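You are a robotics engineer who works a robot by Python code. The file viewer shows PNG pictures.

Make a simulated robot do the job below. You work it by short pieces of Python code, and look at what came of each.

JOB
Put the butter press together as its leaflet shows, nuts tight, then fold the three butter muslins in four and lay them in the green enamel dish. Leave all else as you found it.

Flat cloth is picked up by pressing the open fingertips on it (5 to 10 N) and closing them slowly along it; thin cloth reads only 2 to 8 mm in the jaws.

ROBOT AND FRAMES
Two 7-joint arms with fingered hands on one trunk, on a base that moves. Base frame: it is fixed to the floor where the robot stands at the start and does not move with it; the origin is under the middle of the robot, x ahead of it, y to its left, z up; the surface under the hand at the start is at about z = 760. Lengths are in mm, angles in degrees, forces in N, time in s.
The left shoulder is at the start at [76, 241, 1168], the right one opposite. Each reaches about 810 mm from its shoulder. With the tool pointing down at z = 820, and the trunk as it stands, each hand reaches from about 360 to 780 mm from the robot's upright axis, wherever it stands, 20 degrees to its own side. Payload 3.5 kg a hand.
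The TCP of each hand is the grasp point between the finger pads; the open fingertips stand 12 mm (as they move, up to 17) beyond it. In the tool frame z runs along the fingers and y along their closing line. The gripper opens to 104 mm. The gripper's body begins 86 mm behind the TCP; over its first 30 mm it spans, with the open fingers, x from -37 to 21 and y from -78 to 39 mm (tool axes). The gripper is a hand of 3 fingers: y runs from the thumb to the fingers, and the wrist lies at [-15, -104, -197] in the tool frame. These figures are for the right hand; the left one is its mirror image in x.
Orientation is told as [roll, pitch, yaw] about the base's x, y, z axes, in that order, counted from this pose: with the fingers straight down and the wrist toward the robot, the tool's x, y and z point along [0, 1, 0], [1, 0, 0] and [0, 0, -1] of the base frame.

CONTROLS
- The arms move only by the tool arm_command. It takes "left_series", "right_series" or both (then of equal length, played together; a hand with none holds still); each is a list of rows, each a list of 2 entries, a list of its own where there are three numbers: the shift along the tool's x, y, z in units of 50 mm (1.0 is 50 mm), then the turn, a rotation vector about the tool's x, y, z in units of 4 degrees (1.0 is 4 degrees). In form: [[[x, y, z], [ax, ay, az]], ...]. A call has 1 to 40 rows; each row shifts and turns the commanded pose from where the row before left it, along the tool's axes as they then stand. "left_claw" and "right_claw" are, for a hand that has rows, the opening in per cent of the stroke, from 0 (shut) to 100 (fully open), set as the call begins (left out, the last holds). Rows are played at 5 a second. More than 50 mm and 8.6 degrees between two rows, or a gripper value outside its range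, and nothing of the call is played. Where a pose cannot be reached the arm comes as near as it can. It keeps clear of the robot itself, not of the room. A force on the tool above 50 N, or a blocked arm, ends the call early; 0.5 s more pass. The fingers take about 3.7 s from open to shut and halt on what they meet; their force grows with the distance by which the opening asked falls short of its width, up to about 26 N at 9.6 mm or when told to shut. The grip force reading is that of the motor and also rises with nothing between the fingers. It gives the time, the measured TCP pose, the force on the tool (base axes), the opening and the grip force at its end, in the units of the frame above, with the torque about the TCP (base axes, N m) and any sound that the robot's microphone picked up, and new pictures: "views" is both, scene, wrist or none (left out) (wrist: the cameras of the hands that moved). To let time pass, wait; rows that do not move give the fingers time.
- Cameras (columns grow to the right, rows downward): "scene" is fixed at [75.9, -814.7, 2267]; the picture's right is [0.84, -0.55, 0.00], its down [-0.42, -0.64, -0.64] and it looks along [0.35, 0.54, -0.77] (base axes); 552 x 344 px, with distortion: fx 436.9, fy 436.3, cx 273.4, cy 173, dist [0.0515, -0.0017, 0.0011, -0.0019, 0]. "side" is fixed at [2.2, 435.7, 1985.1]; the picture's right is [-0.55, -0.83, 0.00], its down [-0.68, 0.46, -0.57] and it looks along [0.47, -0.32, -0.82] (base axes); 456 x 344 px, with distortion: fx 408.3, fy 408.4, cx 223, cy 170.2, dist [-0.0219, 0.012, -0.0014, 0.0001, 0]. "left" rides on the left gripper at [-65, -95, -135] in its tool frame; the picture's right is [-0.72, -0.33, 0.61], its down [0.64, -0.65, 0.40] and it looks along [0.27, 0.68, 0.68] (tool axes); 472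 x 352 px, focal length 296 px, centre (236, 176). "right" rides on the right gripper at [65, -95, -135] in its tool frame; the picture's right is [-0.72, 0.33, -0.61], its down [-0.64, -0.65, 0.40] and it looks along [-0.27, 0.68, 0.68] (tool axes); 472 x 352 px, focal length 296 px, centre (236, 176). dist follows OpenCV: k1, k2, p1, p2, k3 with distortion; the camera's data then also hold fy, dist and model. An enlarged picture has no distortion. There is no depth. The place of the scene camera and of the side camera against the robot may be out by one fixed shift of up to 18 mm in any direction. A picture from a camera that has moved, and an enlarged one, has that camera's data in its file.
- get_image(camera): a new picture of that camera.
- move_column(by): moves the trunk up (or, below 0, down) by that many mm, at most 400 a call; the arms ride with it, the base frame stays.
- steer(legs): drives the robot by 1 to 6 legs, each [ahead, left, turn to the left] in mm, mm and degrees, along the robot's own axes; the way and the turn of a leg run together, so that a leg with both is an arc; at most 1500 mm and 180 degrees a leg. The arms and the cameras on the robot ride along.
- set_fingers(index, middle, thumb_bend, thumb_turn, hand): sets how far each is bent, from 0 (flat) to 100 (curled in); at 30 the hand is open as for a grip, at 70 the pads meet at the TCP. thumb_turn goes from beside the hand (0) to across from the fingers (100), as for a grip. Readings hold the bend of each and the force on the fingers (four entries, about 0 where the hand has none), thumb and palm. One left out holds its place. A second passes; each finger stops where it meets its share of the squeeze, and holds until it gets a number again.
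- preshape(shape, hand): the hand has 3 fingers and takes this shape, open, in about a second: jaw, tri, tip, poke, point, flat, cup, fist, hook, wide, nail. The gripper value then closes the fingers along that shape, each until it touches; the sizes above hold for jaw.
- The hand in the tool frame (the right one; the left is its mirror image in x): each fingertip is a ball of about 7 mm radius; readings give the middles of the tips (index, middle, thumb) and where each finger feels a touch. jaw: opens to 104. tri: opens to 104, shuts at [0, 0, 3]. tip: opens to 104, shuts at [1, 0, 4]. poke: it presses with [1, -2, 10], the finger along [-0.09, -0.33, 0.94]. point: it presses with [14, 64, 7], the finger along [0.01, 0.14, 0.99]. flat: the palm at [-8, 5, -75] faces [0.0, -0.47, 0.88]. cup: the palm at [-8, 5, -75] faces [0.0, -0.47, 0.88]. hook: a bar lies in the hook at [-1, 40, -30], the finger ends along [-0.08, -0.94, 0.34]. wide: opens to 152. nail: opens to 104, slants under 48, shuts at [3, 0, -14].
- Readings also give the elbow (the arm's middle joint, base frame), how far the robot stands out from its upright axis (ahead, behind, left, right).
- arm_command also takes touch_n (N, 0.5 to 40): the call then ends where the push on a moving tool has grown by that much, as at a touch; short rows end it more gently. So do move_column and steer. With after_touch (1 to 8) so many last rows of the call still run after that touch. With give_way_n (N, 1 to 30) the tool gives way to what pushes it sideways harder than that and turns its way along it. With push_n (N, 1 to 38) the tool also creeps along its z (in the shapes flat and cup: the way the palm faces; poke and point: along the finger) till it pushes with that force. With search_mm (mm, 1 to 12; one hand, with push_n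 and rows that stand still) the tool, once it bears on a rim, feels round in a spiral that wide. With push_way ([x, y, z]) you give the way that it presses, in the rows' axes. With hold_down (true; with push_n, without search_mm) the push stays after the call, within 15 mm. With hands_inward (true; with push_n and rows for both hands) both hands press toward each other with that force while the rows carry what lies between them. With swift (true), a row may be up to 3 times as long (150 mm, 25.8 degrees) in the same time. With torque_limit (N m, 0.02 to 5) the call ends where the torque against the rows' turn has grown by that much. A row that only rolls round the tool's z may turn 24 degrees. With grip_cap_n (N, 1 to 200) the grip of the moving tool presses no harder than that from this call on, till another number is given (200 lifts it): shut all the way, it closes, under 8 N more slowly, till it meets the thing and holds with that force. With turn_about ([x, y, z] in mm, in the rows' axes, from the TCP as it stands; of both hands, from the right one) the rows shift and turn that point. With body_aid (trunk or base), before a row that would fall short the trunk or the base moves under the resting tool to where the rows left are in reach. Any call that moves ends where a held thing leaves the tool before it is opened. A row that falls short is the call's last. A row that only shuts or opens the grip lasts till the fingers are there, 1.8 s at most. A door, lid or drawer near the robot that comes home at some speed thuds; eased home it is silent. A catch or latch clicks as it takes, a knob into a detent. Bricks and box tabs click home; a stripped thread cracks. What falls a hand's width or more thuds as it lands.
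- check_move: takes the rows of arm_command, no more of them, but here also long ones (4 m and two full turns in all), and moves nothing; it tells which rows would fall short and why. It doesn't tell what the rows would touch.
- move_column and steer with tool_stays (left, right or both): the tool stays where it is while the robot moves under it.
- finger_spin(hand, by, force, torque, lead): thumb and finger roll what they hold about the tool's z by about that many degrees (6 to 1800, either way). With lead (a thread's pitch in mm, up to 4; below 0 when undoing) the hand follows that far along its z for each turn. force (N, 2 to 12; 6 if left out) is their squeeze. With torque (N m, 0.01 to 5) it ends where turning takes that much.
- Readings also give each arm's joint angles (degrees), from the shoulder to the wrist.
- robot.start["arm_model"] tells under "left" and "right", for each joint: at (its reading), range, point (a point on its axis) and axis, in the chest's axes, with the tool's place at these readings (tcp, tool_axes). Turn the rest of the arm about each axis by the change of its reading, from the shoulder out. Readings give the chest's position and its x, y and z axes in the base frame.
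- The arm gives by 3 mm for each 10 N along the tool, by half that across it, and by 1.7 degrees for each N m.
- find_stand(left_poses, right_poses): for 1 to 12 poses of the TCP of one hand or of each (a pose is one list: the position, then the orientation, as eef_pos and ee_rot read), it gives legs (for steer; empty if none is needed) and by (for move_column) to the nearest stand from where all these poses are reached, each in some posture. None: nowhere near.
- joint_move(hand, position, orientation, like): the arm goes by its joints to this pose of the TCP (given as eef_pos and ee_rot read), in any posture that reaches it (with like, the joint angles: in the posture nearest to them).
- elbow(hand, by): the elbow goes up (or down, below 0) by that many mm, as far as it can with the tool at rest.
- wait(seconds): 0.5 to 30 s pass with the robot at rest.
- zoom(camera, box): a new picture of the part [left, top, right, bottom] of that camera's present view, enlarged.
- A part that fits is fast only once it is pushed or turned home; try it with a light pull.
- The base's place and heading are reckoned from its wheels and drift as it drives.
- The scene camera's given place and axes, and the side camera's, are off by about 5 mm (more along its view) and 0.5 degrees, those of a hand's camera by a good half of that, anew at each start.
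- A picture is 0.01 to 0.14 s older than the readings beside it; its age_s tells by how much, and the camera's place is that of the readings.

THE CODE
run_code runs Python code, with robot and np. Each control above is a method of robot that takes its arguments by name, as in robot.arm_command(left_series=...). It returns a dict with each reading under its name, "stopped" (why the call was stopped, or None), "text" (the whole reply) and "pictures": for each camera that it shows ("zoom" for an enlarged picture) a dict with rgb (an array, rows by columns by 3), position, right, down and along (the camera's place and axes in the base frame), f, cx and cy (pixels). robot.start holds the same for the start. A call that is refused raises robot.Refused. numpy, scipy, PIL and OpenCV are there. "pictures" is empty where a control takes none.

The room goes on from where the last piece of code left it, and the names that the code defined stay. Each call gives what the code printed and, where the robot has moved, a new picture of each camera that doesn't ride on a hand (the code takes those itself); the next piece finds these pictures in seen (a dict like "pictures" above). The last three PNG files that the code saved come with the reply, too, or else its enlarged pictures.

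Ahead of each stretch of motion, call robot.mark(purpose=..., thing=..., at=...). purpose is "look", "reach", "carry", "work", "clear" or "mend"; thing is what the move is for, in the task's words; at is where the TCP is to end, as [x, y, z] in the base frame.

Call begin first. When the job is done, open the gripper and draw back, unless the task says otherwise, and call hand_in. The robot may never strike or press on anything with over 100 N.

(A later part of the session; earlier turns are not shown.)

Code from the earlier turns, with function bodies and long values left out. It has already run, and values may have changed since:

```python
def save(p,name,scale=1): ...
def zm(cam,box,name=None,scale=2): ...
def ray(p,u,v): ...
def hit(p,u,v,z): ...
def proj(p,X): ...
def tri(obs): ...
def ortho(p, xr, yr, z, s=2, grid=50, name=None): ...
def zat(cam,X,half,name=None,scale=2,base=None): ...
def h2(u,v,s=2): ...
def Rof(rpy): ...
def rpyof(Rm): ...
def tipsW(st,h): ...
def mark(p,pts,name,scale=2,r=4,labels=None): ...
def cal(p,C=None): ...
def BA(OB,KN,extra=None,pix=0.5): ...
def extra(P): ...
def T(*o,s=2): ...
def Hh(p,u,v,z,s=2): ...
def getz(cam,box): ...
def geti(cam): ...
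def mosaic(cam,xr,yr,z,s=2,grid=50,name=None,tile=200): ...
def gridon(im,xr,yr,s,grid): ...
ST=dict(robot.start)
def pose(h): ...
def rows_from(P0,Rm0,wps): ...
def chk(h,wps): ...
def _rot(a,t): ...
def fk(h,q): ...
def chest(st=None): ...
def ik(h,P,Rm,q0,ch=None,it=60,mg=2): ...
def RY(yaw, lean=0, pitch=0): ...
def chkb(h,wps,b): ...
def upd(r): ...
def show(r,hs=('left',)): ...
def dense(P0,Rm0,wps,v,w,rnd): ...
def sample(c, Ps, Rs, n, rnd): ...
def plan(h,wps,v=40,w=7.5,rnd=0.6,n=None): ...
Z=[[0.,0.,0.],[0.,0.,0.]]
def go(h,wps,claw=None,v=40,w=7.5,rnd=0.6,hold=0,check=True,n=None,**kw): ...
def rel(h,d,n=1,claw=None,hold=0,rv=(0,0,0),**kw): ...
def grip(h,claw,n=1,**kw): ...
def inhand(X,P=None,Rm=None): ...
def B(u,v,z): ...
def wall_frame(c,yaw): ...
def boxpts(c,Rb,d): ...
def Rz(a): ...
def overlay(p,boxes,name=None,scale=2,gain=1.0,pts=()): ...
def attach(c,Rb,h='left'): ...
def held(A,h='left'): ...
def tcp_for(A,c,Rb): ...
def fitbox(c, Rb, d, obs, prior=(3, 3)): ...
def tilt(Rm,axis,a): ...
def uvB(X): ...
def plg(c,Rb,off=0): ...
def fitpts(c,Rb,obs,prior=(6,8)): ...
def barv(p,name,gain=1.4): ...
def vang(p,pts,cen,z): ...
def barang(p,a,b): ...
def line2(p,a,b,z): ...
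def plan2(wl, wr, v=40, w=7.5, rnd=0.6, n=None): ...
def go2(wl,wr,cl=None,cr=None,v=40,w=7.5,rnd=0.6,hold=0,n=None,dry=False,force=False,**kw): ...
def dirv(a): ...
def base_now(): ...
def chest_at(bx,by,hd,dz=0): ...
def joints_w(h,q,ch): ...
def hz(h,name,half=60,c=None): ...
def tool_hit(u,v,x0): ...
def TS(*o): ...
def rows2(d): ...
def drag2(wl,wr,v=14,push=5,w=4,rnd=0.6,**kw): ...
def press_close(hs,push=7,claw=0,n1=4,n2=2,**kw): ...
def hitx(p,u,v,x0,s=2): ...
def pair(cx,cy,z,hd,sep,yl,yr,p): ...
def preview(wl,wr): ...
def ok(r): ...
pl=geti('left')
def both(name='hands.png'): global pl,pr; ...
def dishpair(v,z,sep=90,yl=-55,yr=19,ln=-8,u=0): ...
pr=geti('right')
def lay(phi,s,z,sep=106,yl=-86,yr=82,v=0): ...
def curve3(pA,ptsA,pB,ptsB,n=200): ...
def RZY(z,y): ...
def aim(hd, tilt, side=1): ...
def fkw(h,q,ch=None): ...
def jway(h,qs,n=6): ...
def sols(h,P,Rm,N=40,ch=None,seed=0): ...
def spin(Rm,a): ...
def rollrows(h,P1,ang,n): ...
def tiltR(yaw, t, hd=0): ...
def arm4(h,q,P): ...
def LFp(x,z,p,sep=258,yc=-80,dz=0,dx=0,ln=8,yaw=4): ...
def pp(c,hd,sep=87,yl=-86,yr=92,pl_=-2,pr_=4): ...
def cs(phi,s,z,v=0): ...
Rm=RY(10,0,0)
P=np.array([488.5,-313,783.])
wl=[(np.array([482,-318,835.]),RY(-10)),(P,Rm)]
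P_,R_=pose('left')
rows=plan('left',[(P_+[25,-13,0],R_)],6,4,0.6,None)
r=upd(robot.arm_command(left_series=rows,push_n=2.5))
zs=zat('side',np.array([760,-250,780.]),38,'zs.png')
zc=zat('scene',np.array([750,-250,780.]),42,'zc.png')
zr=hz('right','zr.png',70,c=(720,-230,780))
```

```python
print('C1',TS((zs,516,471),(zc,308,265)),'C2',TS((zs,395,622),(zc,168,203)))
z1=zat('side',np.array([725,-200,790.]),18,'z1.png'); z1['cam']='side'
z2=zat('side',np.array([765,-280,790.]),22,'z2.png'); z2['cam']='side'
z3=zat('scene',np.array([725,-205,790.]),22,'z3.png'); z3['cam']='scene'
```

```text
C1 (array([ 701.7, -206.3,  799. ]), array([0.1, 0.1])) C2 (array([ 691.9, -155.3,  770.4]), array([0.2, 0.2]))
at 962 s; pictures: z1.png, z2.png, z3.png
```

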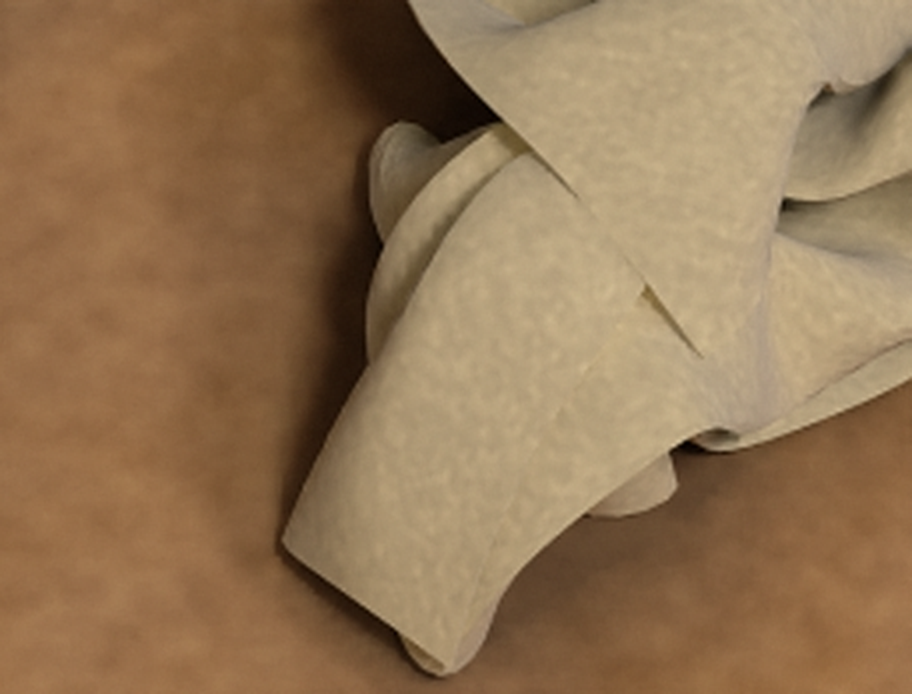

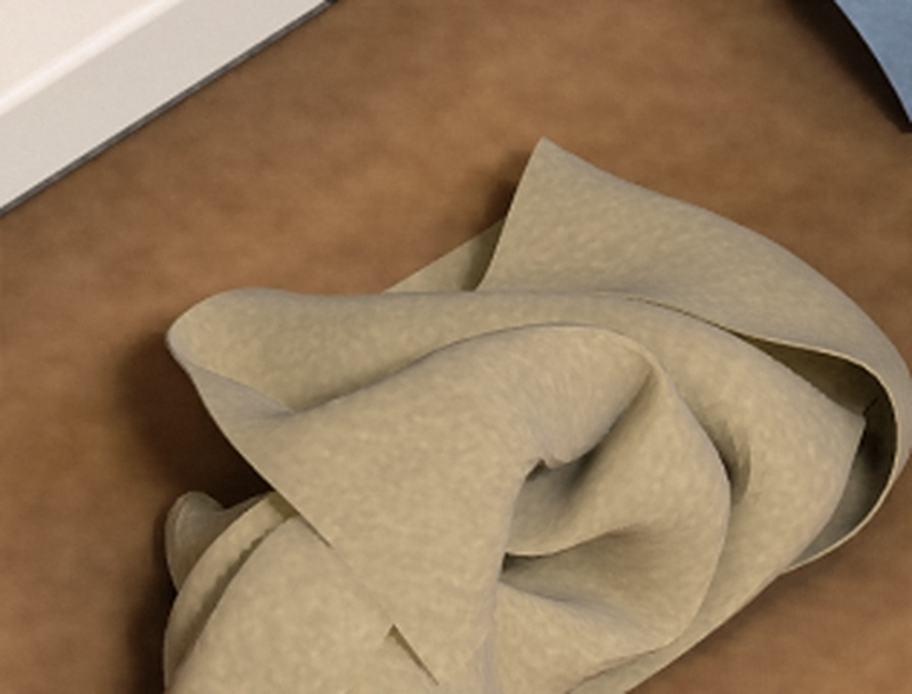

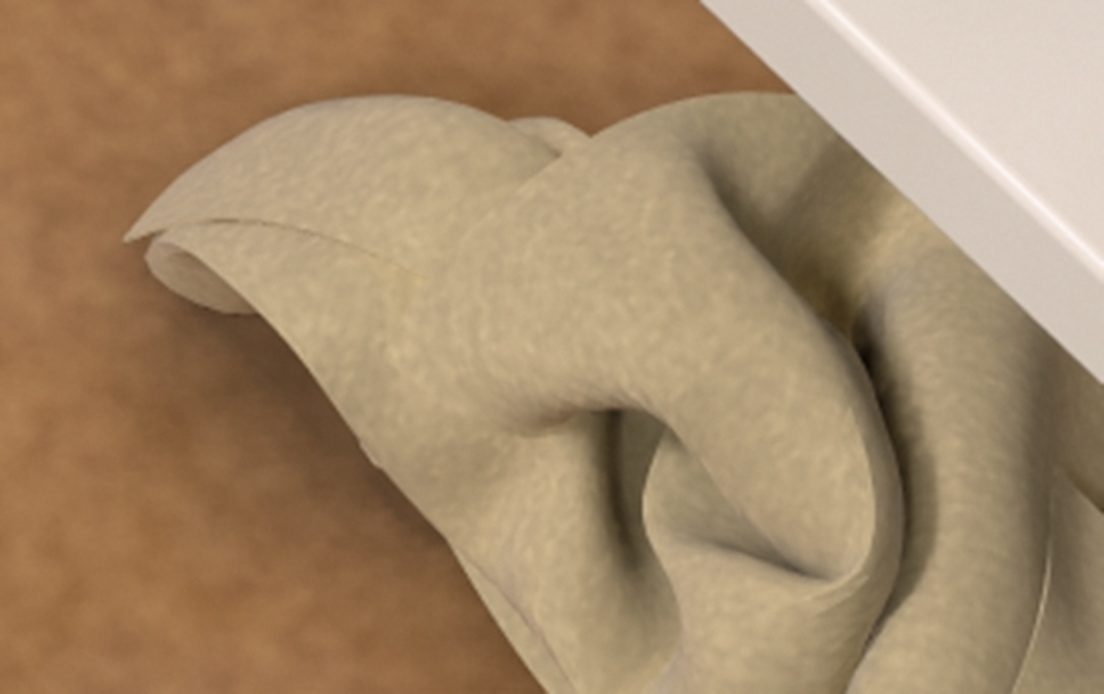

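```python
robot.mark(purpose='clear',thing='grey butter muslin',at=[505,-290,870])
P_,R_=pose('left')
ok(go('left',[(P_+[-1,2,30],R_),(np.array([505,-290,870.]),RY(-20,0,0))],claw=26,v=28,hold=1))
both()
zr=hz('right','zr.png',110,c=(520,-370,772))
mosaic('scene',(340,680),(-580,-220),775,s=2.4,name='m2.png')
```

```text
t 963.6 stopped: None
left pos [504.5, -289.8, 869.3] rot [0.1, 0.2, -19.9] F [-0.6, -0.2, 0.0] T [0.06, -0.09, 0.02] gap 27.5 gf 0.1 tips [[-6.0, 20.7, 3.9], [11.3, 20.7, 3.4], [0.2, -22.0, 2.8]] ff [0.0, 0.0, 0.0, 0.0, 0.0, 0.0] q [74.8, 16.2, -83.4, 111.3, 32.3, -87.3, 73.0]
left joints allow a turn about the tool's z of: [210.0, -110.0]
at 964 s; pictures: scene, side, hands.png, zr.png, m2.png
```

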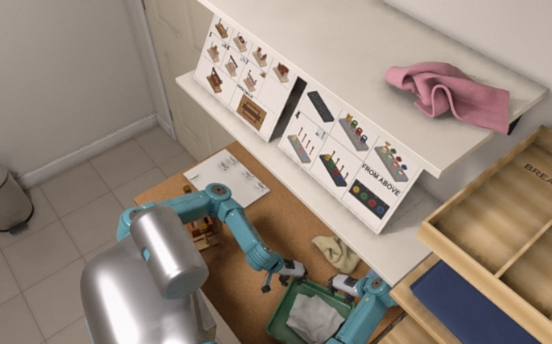

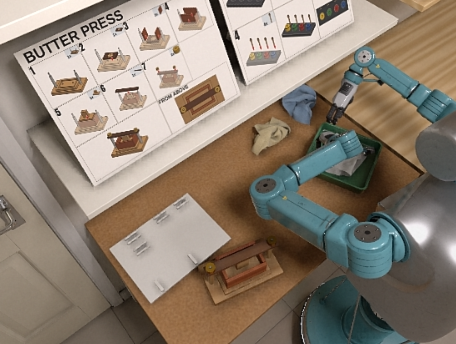

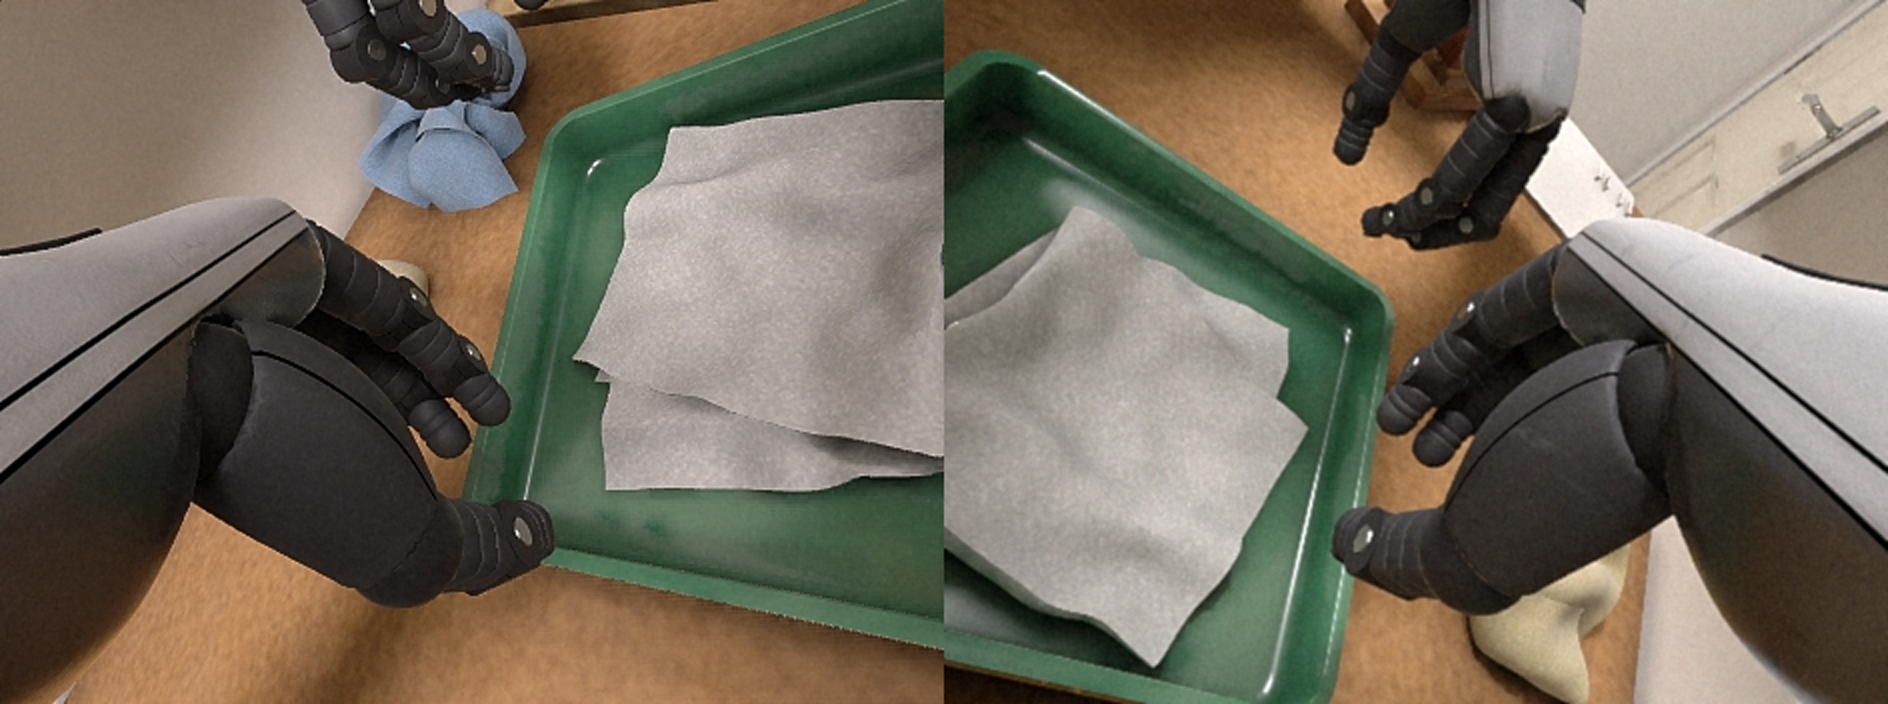

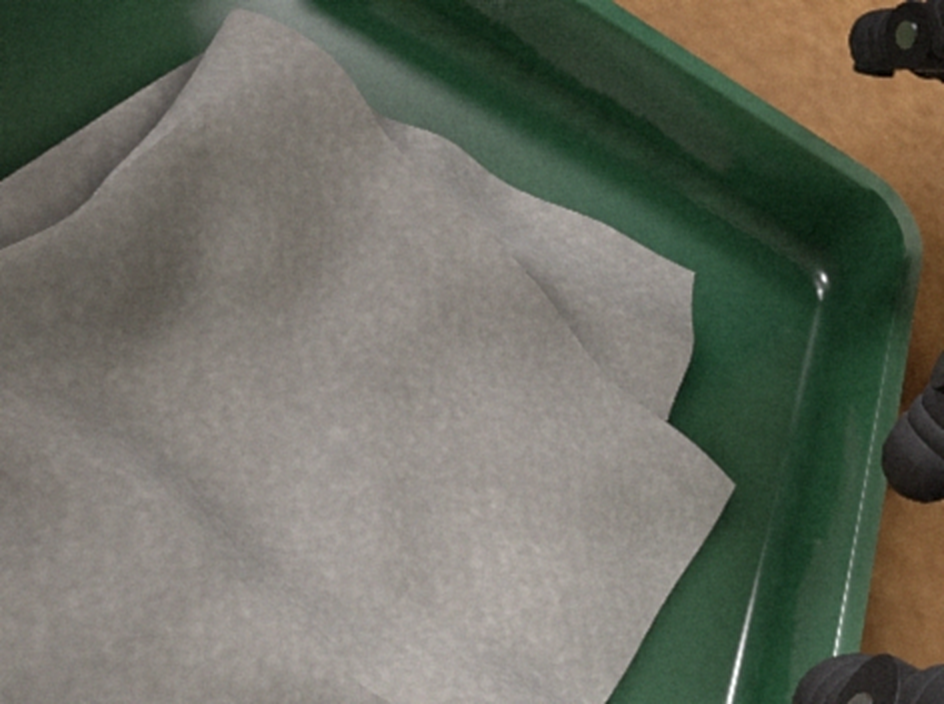

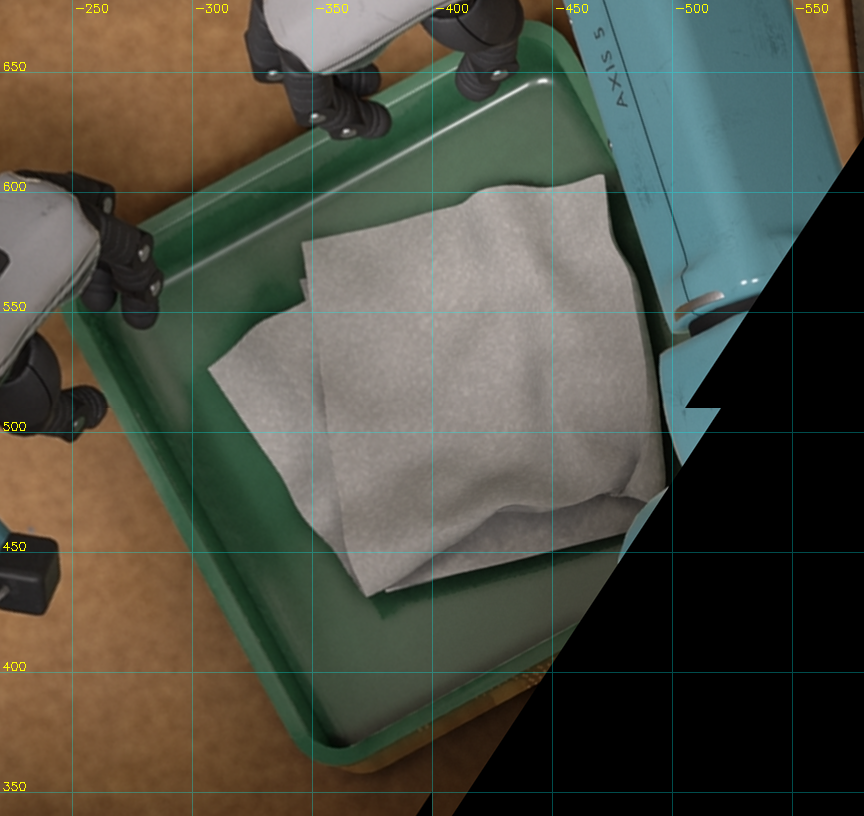

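```python
C,e=TS((zr,695,272),(pl,607,490)); print(C,e)
print('Bcorner',TS((zr,735,486),(pl,574,358)))
print('Bedge',[Hh(pl,*uv,772).round(0).tolist() for uv in [(574,358),(640,388),(700,399),(800,431),(940,456)]])
print('Tedge',[Hh(pl,*uv,766).round(0).tolist() for uv in [(607,490),(700,489),(800,490),(870,478),(603,435),(610,382),(596,381)]])
print('nose',[Hh(pl,*uv,772).round(0).tolist() for uv in [(670,128),(760,118),(860,101),(940,100)]])
```

```text
[ 530.  -294.9  763.4] [1.1 1.1]
Bcorner (array([ 581.2, -336.9,  771. ]), array([1., 1.]))
Bedge [[579.0, -337.0, 772.0], [539.0, -341.0, 772.0], [513.0, -350.0, 772.0], [475.0, -357.0, 772.0], [437.0, -370.0, 772.0]]
Tedge [[528.0, -296.0, 766.0], [495.0, -319.0, 766.0], [465.0, -339.0, 766.0], [450.0, -355.0, 766.0], [545.0, -314.0, 766.0], [558.0, -337.0, 766.0], [565.0, -334.0, 766.0]]
nose [[614.0, -468.0, 772.0], [570.0, -481.0, 772.0], [531.0, -494.0, 772.0], [503.0, -498.0, 772.0]]
at 964 s; pictures: none, as the robot has not moved
```

```python
Rm=RY(25,-6,0); tip=np.array([-5.9,12.3,4.4]); P=np.array([523.4,-310.2,775.5])-Rm@tip; print(P)
wl=[(P+[-2,4,40],RY(12,-3,0)),(P,Rm)]
preview(wl+[(P+dirv(-52)*30,Rm)],None)
robot.mark(purpose='mend',thing='grey butter muslin',at=(P+dirv(-52)*30).round().tolist())
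ok(go('left',wl,claw=9,v=25,w=8.2))
r=upd(robot.arm_command(left_series=[Z]*6,push_n=3)); show(r,('left',))
P_,R_=pose('left')
rows=plan('left',[(P_+dirv(-52)*30,R_)],6,4,0.6,None)
r=upd(robot.arm_command(left_series=rows,push_n=2.5)); show(r,('left',))
both()
mosaic('scene',(340,680),(-580,-220),775,s=2.4,name='m2.png')
```

```text
[ 510.  -310.5  780.5]
left [ 508. -306.  820.] [  68.    1.  -85.   93.   22. -105.   97.] 0.0 0.0 [[392.0, -44.0, 1007.0], [405.0, -324.0, 1018.0]]
left [ 510. -310.  780.] [  64.   -7.  -86.   78.   20. -107.  103.] 0.1 0.0 [[374.0, -83.0, 993.0], [418.0, -360.0, 978.0]]
left [ 528. -334.  780.] [  66.  -13.  -85.   67.   21. -103.  101.] 0.0 0.0 [[371.0, -112.0, 1005.0], [436.0, -383.0, 978.0]]
t 965.7 stopped: None
left pos [510.1, -310.3, 780.4] rot [5.8, -0.1, 25.3] F [-0.3, 0.1, 1.2] T [-0.01, 0.0, 0.0] gap 7.7 gf 0.1 tips [[-5.4, 10.7, 3.9], [10.8, 12.0, 4.1], [0.4, -13.3, 3.5]] ff [0.0, 0.0, 0.0, 0.1, 0.0, 0.1] q [67.0, -7.1, -89.1, 77.7, 24.4, -106.3, 106.5]
left joints allow a turn about the tool's z of: [170.0, -40.0]
t 967.4 stopped: None
left pos [510.7, -310.4, 777.2] rot [5.7, -0.2, 25.2] F [0.0, 0.5, 3.4] T [-0.01, 0.0, 0.01] gap 11.0 gf 0.0 tips [[-5.4, 10.7, 3.9], [11.2, 11.4, 4.1], [0.0, -12.6, 3.6]] ff [0.3, 0.0, 0.0, 0.1, 0.1, 0.0] q [66.7, -7.1, -89.3, 77.3, 24.0, -105.7, 106.5]
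left_mean force: [-0.08, 0.19, 1.91] | left_touch: [[-9.5, 12.1, 12.2], -, -] | right_mean force: [0.56, 0.03, 0.25] | left joints allow a turn about the tool's z of: [160.0, -40.0]
t 969.5 stopped: None
left pos [528.4, -334.0, 777.5] rot [5.8, -0.2, 25.2] F [-0.3, 0.7, 2.6] T [-0.01, -0.04, -0.02] gap 11.0 gf 0.1 tips [[-5.4, 11.7, 4.5], [11.2, 11.4, 4.1], [0.0, -12.6, 3.6]] ff [0.1, 0.0, 0.1, 0.0, 0.0, 0.0] q [67.7, -12.7, -88.3, 66.6, 23.9, -101.6, 103.5]
left joints allow a turn about the tool's z of: [150.0, -20.0]
at 969 s; pictures: scene, side, hands.png, m2.png
```

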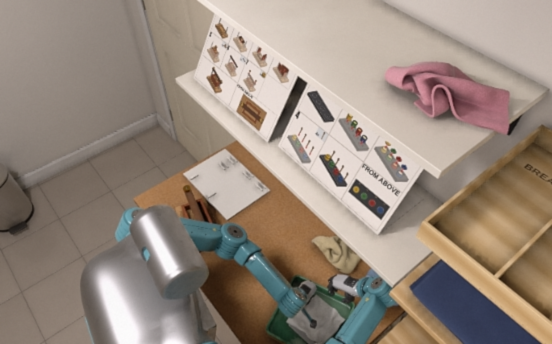

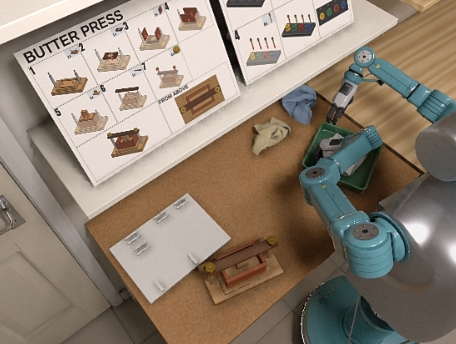

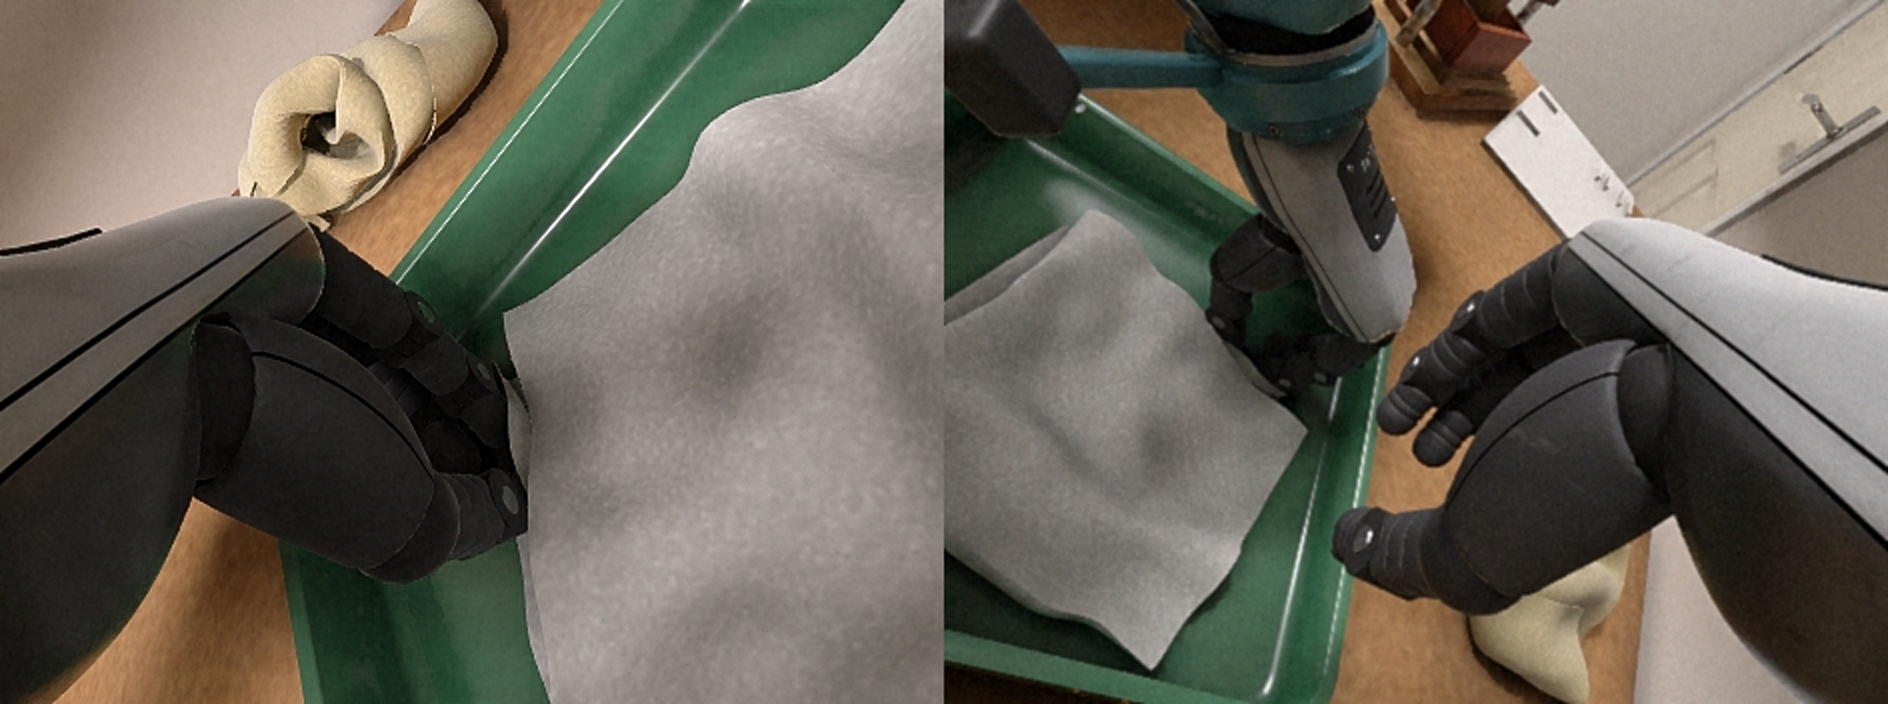

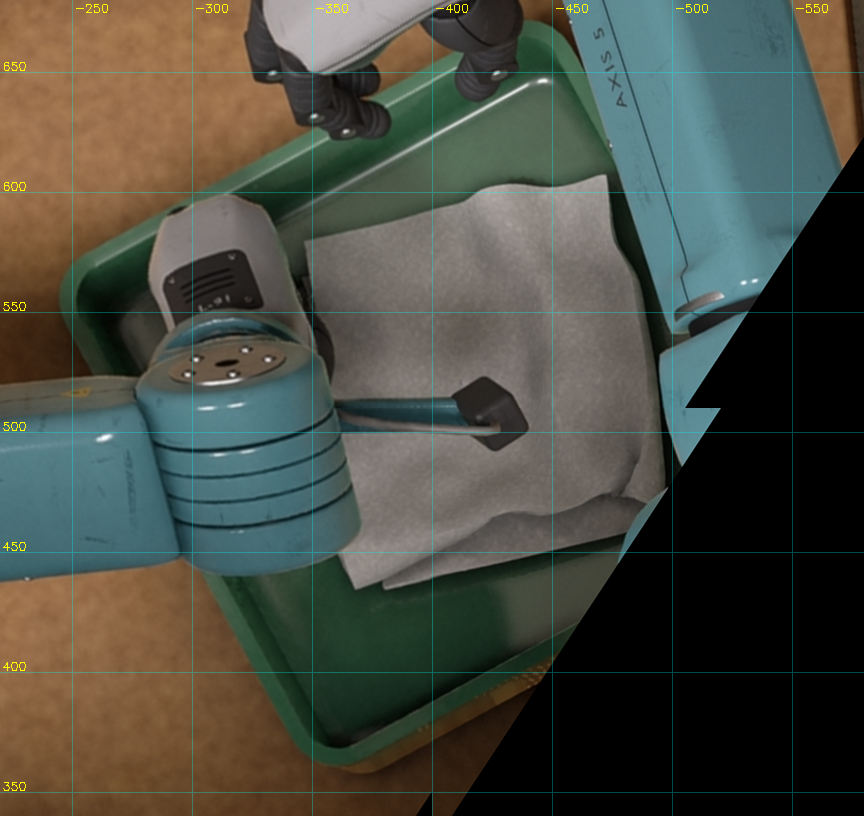

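```python
robot.mark(purpose='clear',thing='grey butter muslin',at=[530,-285,865])
P_,R_=pose('left')
ok(go('left',[(P_+[-1,3,25],R_),(np.array([530,-285,865.]),RY(-10,0,8))],v=28,hold=1))
both()
mosaic('scene',(340,680),(-580,-220),775,s=2.4,name='m2.png')
```

```text
t 971.5 stopped: None
left pos [530.0, -284.9, 864.2] rot [0.1, -7.9, -10.3] F [-0.9, 0.2, -0.2] T [0.01, -0.13, 0.0] gap 11.2 gf 0.1 tips [[-5.4, 11.7, 4.5], [11.2, 11.4, 4.1], [-0.8, -11.6, 2.2]] ff [0.0, 0.0, 0.1, 0.0, 0.0, 0.0] q [76.8, 15.3, -89.9, 110.2, 22.8, -89.0, 86.1]
left joints allow a turn about the tool's z of: [230.0, -100.0]
at 972 s; pictures: scene, side, hands.png, m2.png
```

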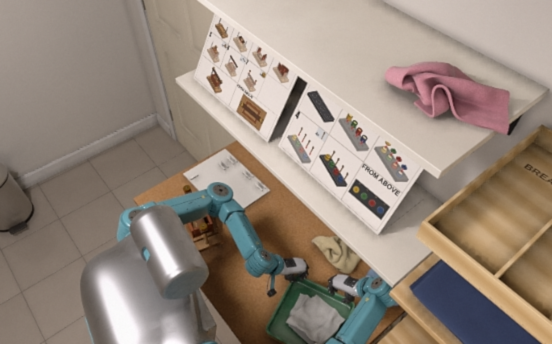

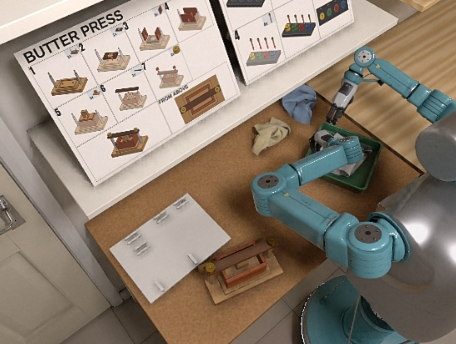

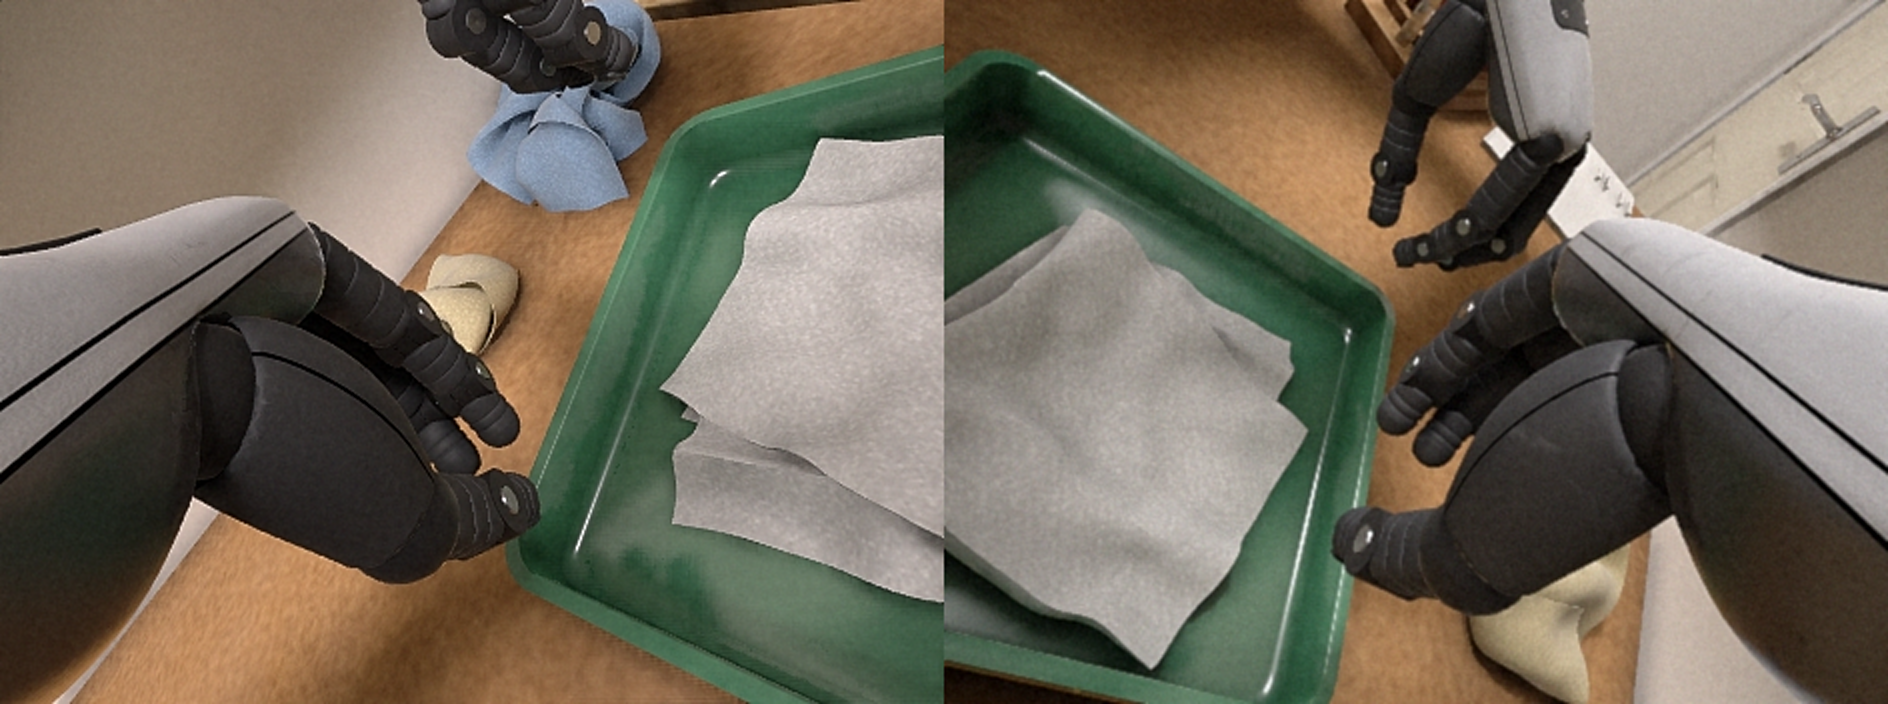

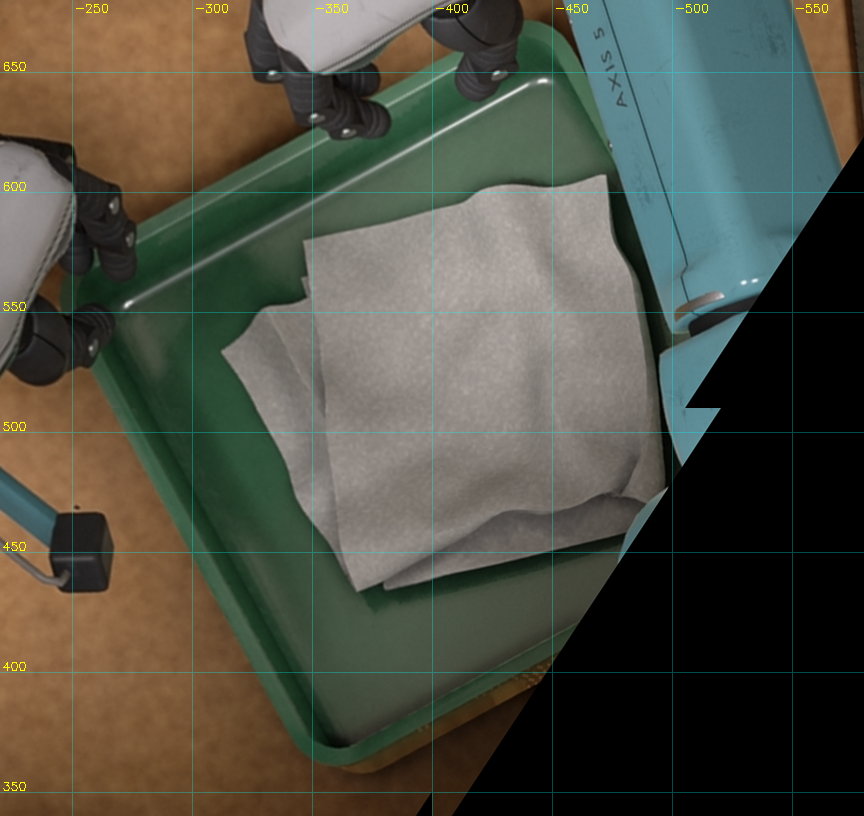

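```python
print('B',TS((pl,661,389),(pr,1307-944,430)),'T',TS((pl,672,524),(pr,1289-944,342)))
RR=RY(112,0,-1); PR=np.array([574.5,-366,783.])
wr=[(PR+[6,-10,45],RY(110,0,0)),(PR,RR)]
wl=[(np.array([505,-255,862.]),RY(-35,0,4)),(np.array([485,-238,850.]),RY(-55,0,0))]
preview(wl,wr+[(np.array([540,-415,838.]),RY(112,0,20))])
robot.mark(purpose='mend',thing='grey butter muslin',at=[574,-366,777])
ok(go2(wl,wr,cl=26,cr=26,v=22,hold=1))
P_,R_=pose('right'); print((P_+np.array(ST['right_fingertips'])@R_.T).round(1).tolist())
both()
```

```text
B (array([ 581.5, -337.5,  770.8]), array([0.8, 0.8])) T (array([ 536.7, -300.6,  763.5]), array([0.1, 0.1]))
left [ 505. -255.  862.] [ 81.  29. -92. 118.  34. -68.  65.] 0.0 0.0 [[401.0, 104.0, 1070.0], [417.0, -175.0, 1051.0]]
left [ 485. -238.  850.] [ 85.  35. -97. 117.  49. -52.  42.] 0.0 0.0 [[396.0, 129.0, 1093.0], [437.0, -144.0, 1047.0]]
right [ 580. -376.  828.] [ 66.  17. -48.  58. -96.  92.  97.] 0.0 0.0 [[368.0, -567.0, 1016.0], [630.0, -469.0, 1025.0]]
right [ 574. -366.  783.] [ 64.  14. -50.  54. -98.  88.  92.] 0.1 0.0 [[365.0, -551.0, 1003.0], [626.0, -454.0, 982.0]]
right [ 540. -415.  838.] [ 59.  24. -39.  57. -80.  99.  87.] 0.0 0.0 [[339.0, -605.0, 996.0], [616.0, -563.0, 988.0]]
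t 973.7 stopped: None
left pos [485.4, -238.2, 849.6] rot [-0.2, 0.0, -54.9] F [-0.4, 0.0, 0.8] T [0.08, -0.04, 0.02] gap 28.4 gf 0.1 tips [[-6.8, 21.0, 4.1], [10.8, 19.7, 3.7], [-0.9, -20.8, 1.8]] ff [0.0, 0.0, 0.0, 0.0, 0.1, 0.0] q [84.4, 34.6, -96.1, 117.0, 48.9, -52.4, 41.0]
right pos [575.1, -365.9, 782.7] rot [-0.1, 0.5, 111.8] F [0.9, 0.6, -0.2] T [-0.07, 0.13, 0.12] gap 28.3 gf 0.1 tips [[6.3, 20.8, 3.6], [-11.2, 20.9, 3.9], [0.1, -20.8, 3.1]] ff [0.0, 0.0, 0.1, 0.1, 0.0, 0.1] q [64.0, 14.2, -50.6, 52.9, -97.5, 87.9, 91.6]
left joints allow a turn about the tool's z of: [190.0, -140.0] | right joints allow a turn about the tool's z of: [80.0, -20.0]
elbows [394.0, 129.0, 1090.0] [365.0, -551.0, 1004.0]
[[561.5, -349.0, 778.9], [577.8, -342.4, 778.6], [582.7, -385.3, 779.8]]
at 974 s; pictures: scene, side, hands.png
```

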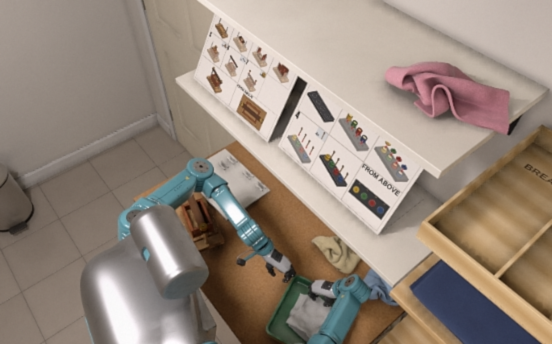

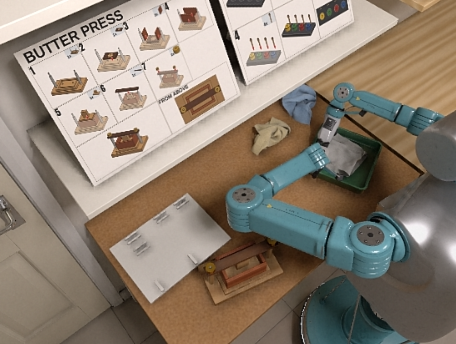

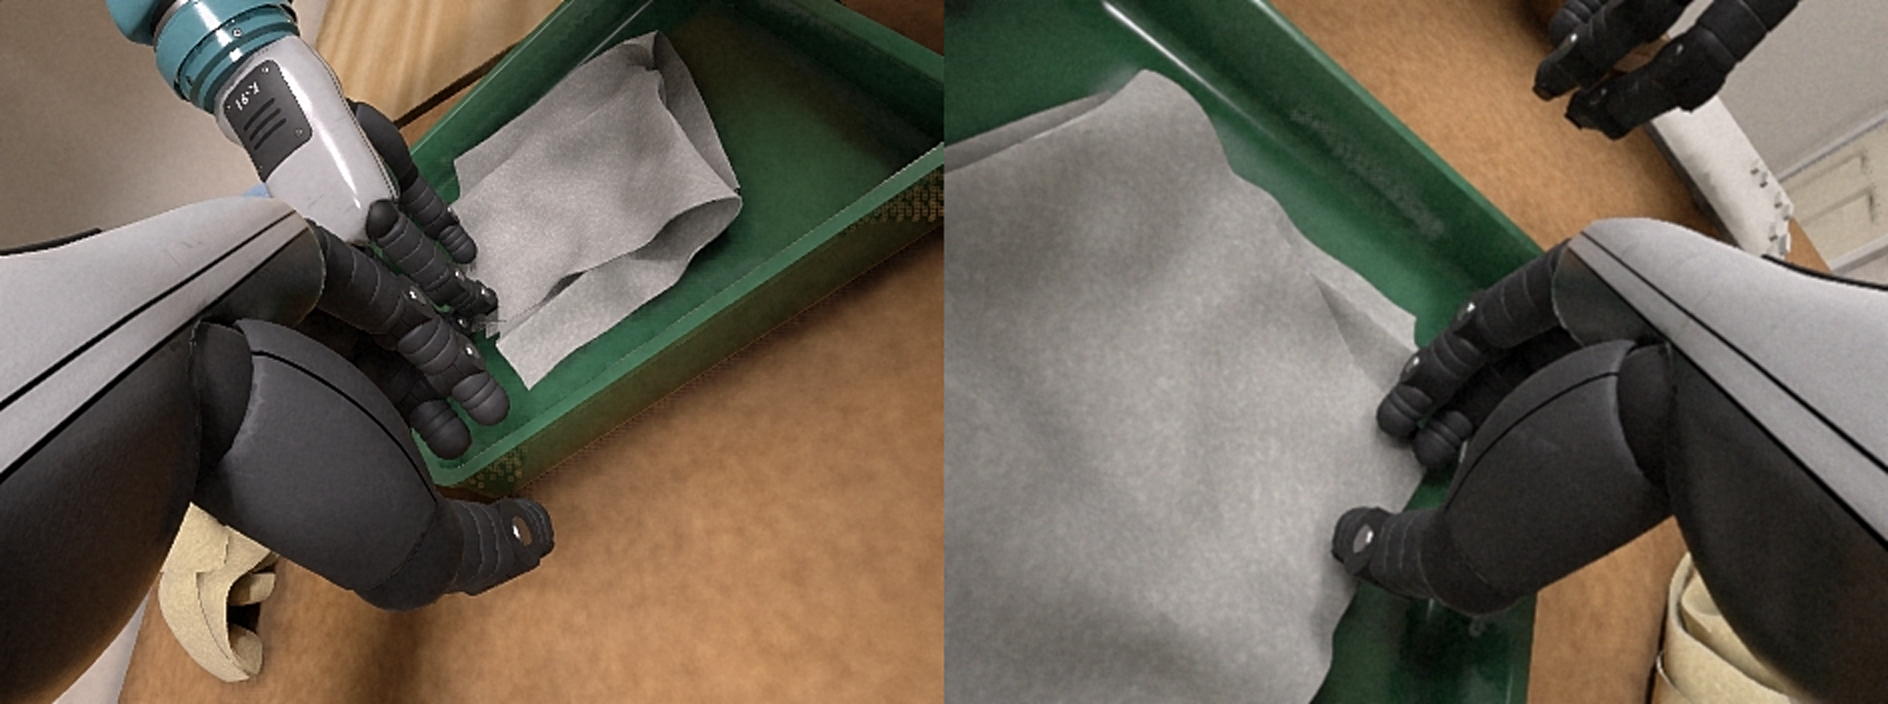

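```python
ok(go('right',[(np.array([573.5,-366.5,779.]),RY(112,0,1.5))],v=8))
r=press_close(('right',),push=5,n1=5,n2=7)
zr=hz('right','zr.png',70)
zl=hz('left','zl.png',50,c=(570,-360,778))
```

```text
t 974.6 stopped: None
right pos [574.0, -366.2, 779.7] rot [0.0, -1.0, 112.1] F [0.0, 0.4, 1.4] T [-0.11, -0.07, 0.04] gap 28.3 gf 0.1 tips [[6.3, 20.8, 3.6], [-11.2, 20.9, 3.9], [0.1, -20.8, 3.1]] ff [0.0, 0.1, 0.1, 0.1, 0.1, 0.0] q [63.9, 13.9, -50.0, 51.1, -96.4, 88.1, 89.6]
right joints allow a turn about the tool's z of: [80.0, -20.0]
t 975.8 stopped: None
right pos [574.0, -366.1, 779.6] rot [0.0, -0.8, 112.0] F [-0.9, 0.4, 4.6] T [-0.18, -0.09, 0.01] gap 25.9 gf 0.0 tips [[6.3, 20.8, 3.6], [-11.2, 20.9, 3.9], [0.1, -20.8, 3.1]] ff [0.0, 0.1, 0.1, 0.1, 0.0, 0.1] q [63.9, 13.9, -50.1, 51.1, -96.5, 88.0, 89.7]
left_mean force: [-0.07, -0.06, 0.78] | right_mean force: [-0.74, 0.45, 4.3] | right joints allow a turn about the tool's z of: [80.0, -20.0]
t 978.9 stopped: None
right pos [574.1, -366.4, 779.7] rot [-0.1, -1.0, 112.1] F [-0.2, 0.6, 4.5] T [-0.05, -0.09, 0.02] gap 0.0 gf 25.8 tips [[6.1, 4.3, 3.8], [-10.9, 0.4, 3.4], [1.0, -6.2, 2.6]] ff [0.1, 0.0, 0.0, 0.0, 0.0, 0.0] q [63.9, 14.0, -50.1, 51.2, -96.4, 88.0, 89.5]
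left_mean force: [-0.14, -0.09, 0.74] | right_mean force: [0.49, 0.37, 4.81] | right joints allow a turn about the tool's z of: [80.0, -20.0]
at 979 s; pictures: scene, side, zr.png, zl.png
```

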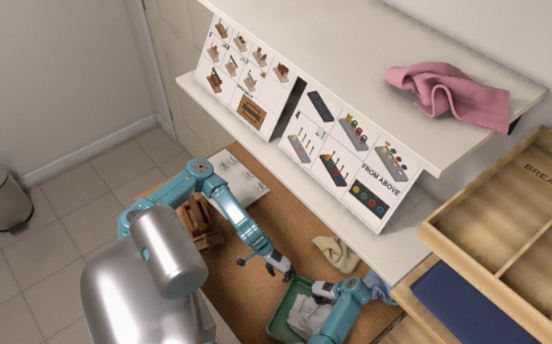

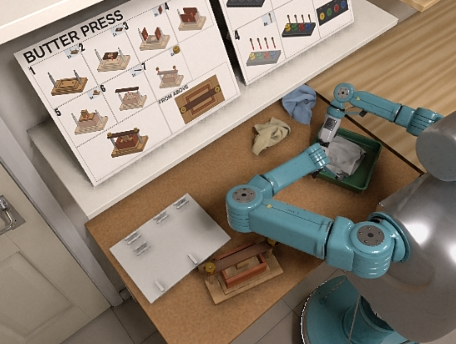

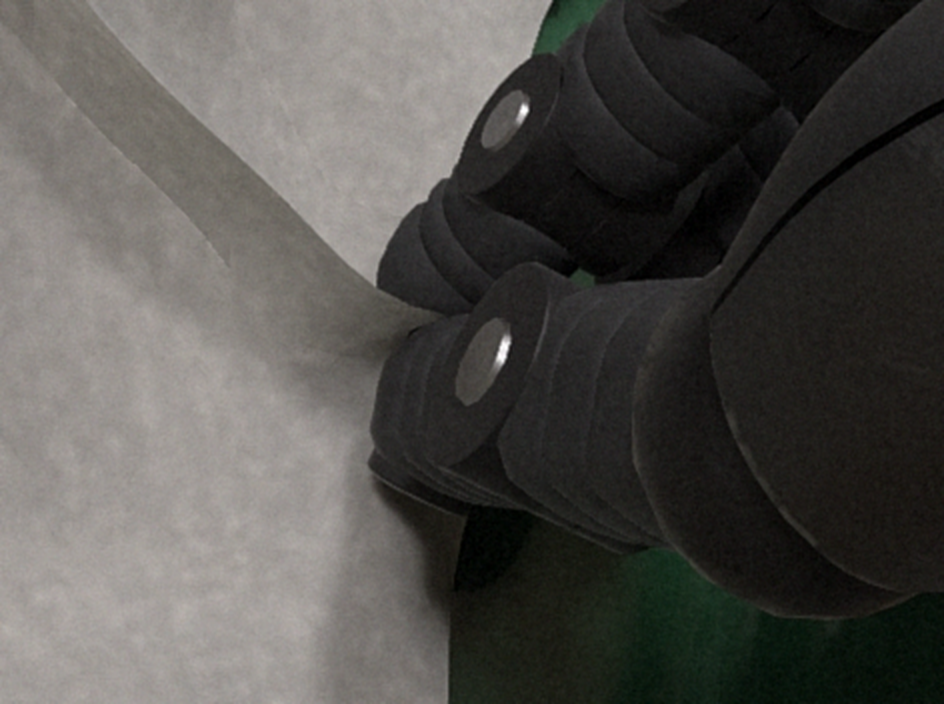

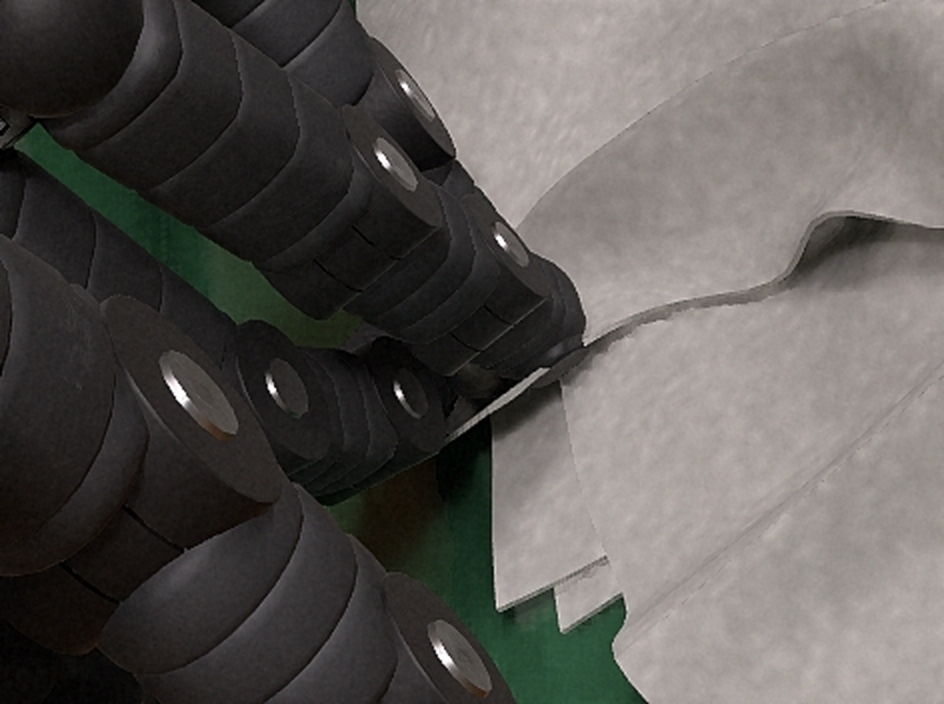

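```python
wr=[(np.array([566,-380,808.]),RY(112,0,8)),(np.array([541,-414,834.]),RY(113,0,18)),(np.array([520,-440,830.]),RY(114,0,24))]
PL=np.array([541,-330,778.]); RL=RY(-57,0,0)
wl=[(np.array([490,-245,850.]),RY(-55)),(np.array([515,-290,835.]),RY(-56)),(PL+[-2,3,24],RL)]
preview(wl,wr)
ok(go2(wl,wr,v=18,hold=1))
both()
zl=hz('left','zl.png',110,c=(548,-345,770))
```

```text
left [ 490. -245.  850.] [ 85.  33. -96. 115.  49. -52.  41.] 0.1 0.0 [[398.0, 122.0, 1090.0], [442.0, -151.0, 1047.0]]
left [ 515. -290.  835.] [ 84.  23. -96. 103.  51. -50.  38.] 0.0 0.0 [[414.0, 75.0, 1082.0], [469.0, -195.0, 1032.0]]
left [ 539. -327.  802.] [ 81.  15. -98.  89.  53. -45.  32.] 0.1 0.0 [[419.0, 30.0, 1066.0], [495.0, -231.0, 999.0]]
right [ 566. -380.  808.] [ 63.  18. -46.  54. -90.  92.  89.] 0.0 0.0 [[359.0, -570.0, 1004.0], [629.0, -496.0, 989.0]]
right [ 541. -414.  834.] [ 60.  24. -40.  57. -81.  99.  87.] 0.1 0.0 [[342.0, -603.0, 998.0], [617.0, -556.0, 989.0]]
right [ 520. -440.  830.] [ 57.  27. -37.  56. -76. 103.  82.] 0.0 0.0 [[327.0, -618.0, 991.0], [605.0, -594.0, 968.0]]
t 981.4 stopped: None
left pos [539.0, -326.8, 802.3] rot [0.2, 0.1, -56.9] F [-0.8, 0.2, 0.4] T [0.01, -0.08, 0.05] gap 28.4 gf 0.0 tips [[-6.8, 21.0, 4.1], [10.8, 19.7, 3.7], [-0.9, -20.8, 1.8]] ff [0.0, 0.1, 0.0, 0.0, 0.0, 0.0] q [81.5, 14.7, -97.5, 89.1, 53.0, -45.1, 32.6]
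right pos [519.7, -440.8, 828.1] rot [0.2, -24.2, 113.8] F [0.0, 0.5, 0.0] T [-0.04, -0.02, 0.06] gap 0.0 gf 25.5 tips [[6.4, 2.6, 3.8], [-11.1, -1.0, 3.4], [-0.4, -5.9, 3.1]] ff [0.0, 0.0, 0.0, 0.1, 0.0, 0.1] q [56.7, 27.1, -38.0, 55.7, -75.7, 102.6, 81.9]
left joints allow a turn about the tool's z of: [80.0, -120.0] | right joints allow a turn about the tool's z of: [70.0, -260.0]
elbows [419.0, 30.0, 1066.0] [327.0, -619.0, 991.0]
at 981 s; pictures: scene, side, hands.png, zl.png
```

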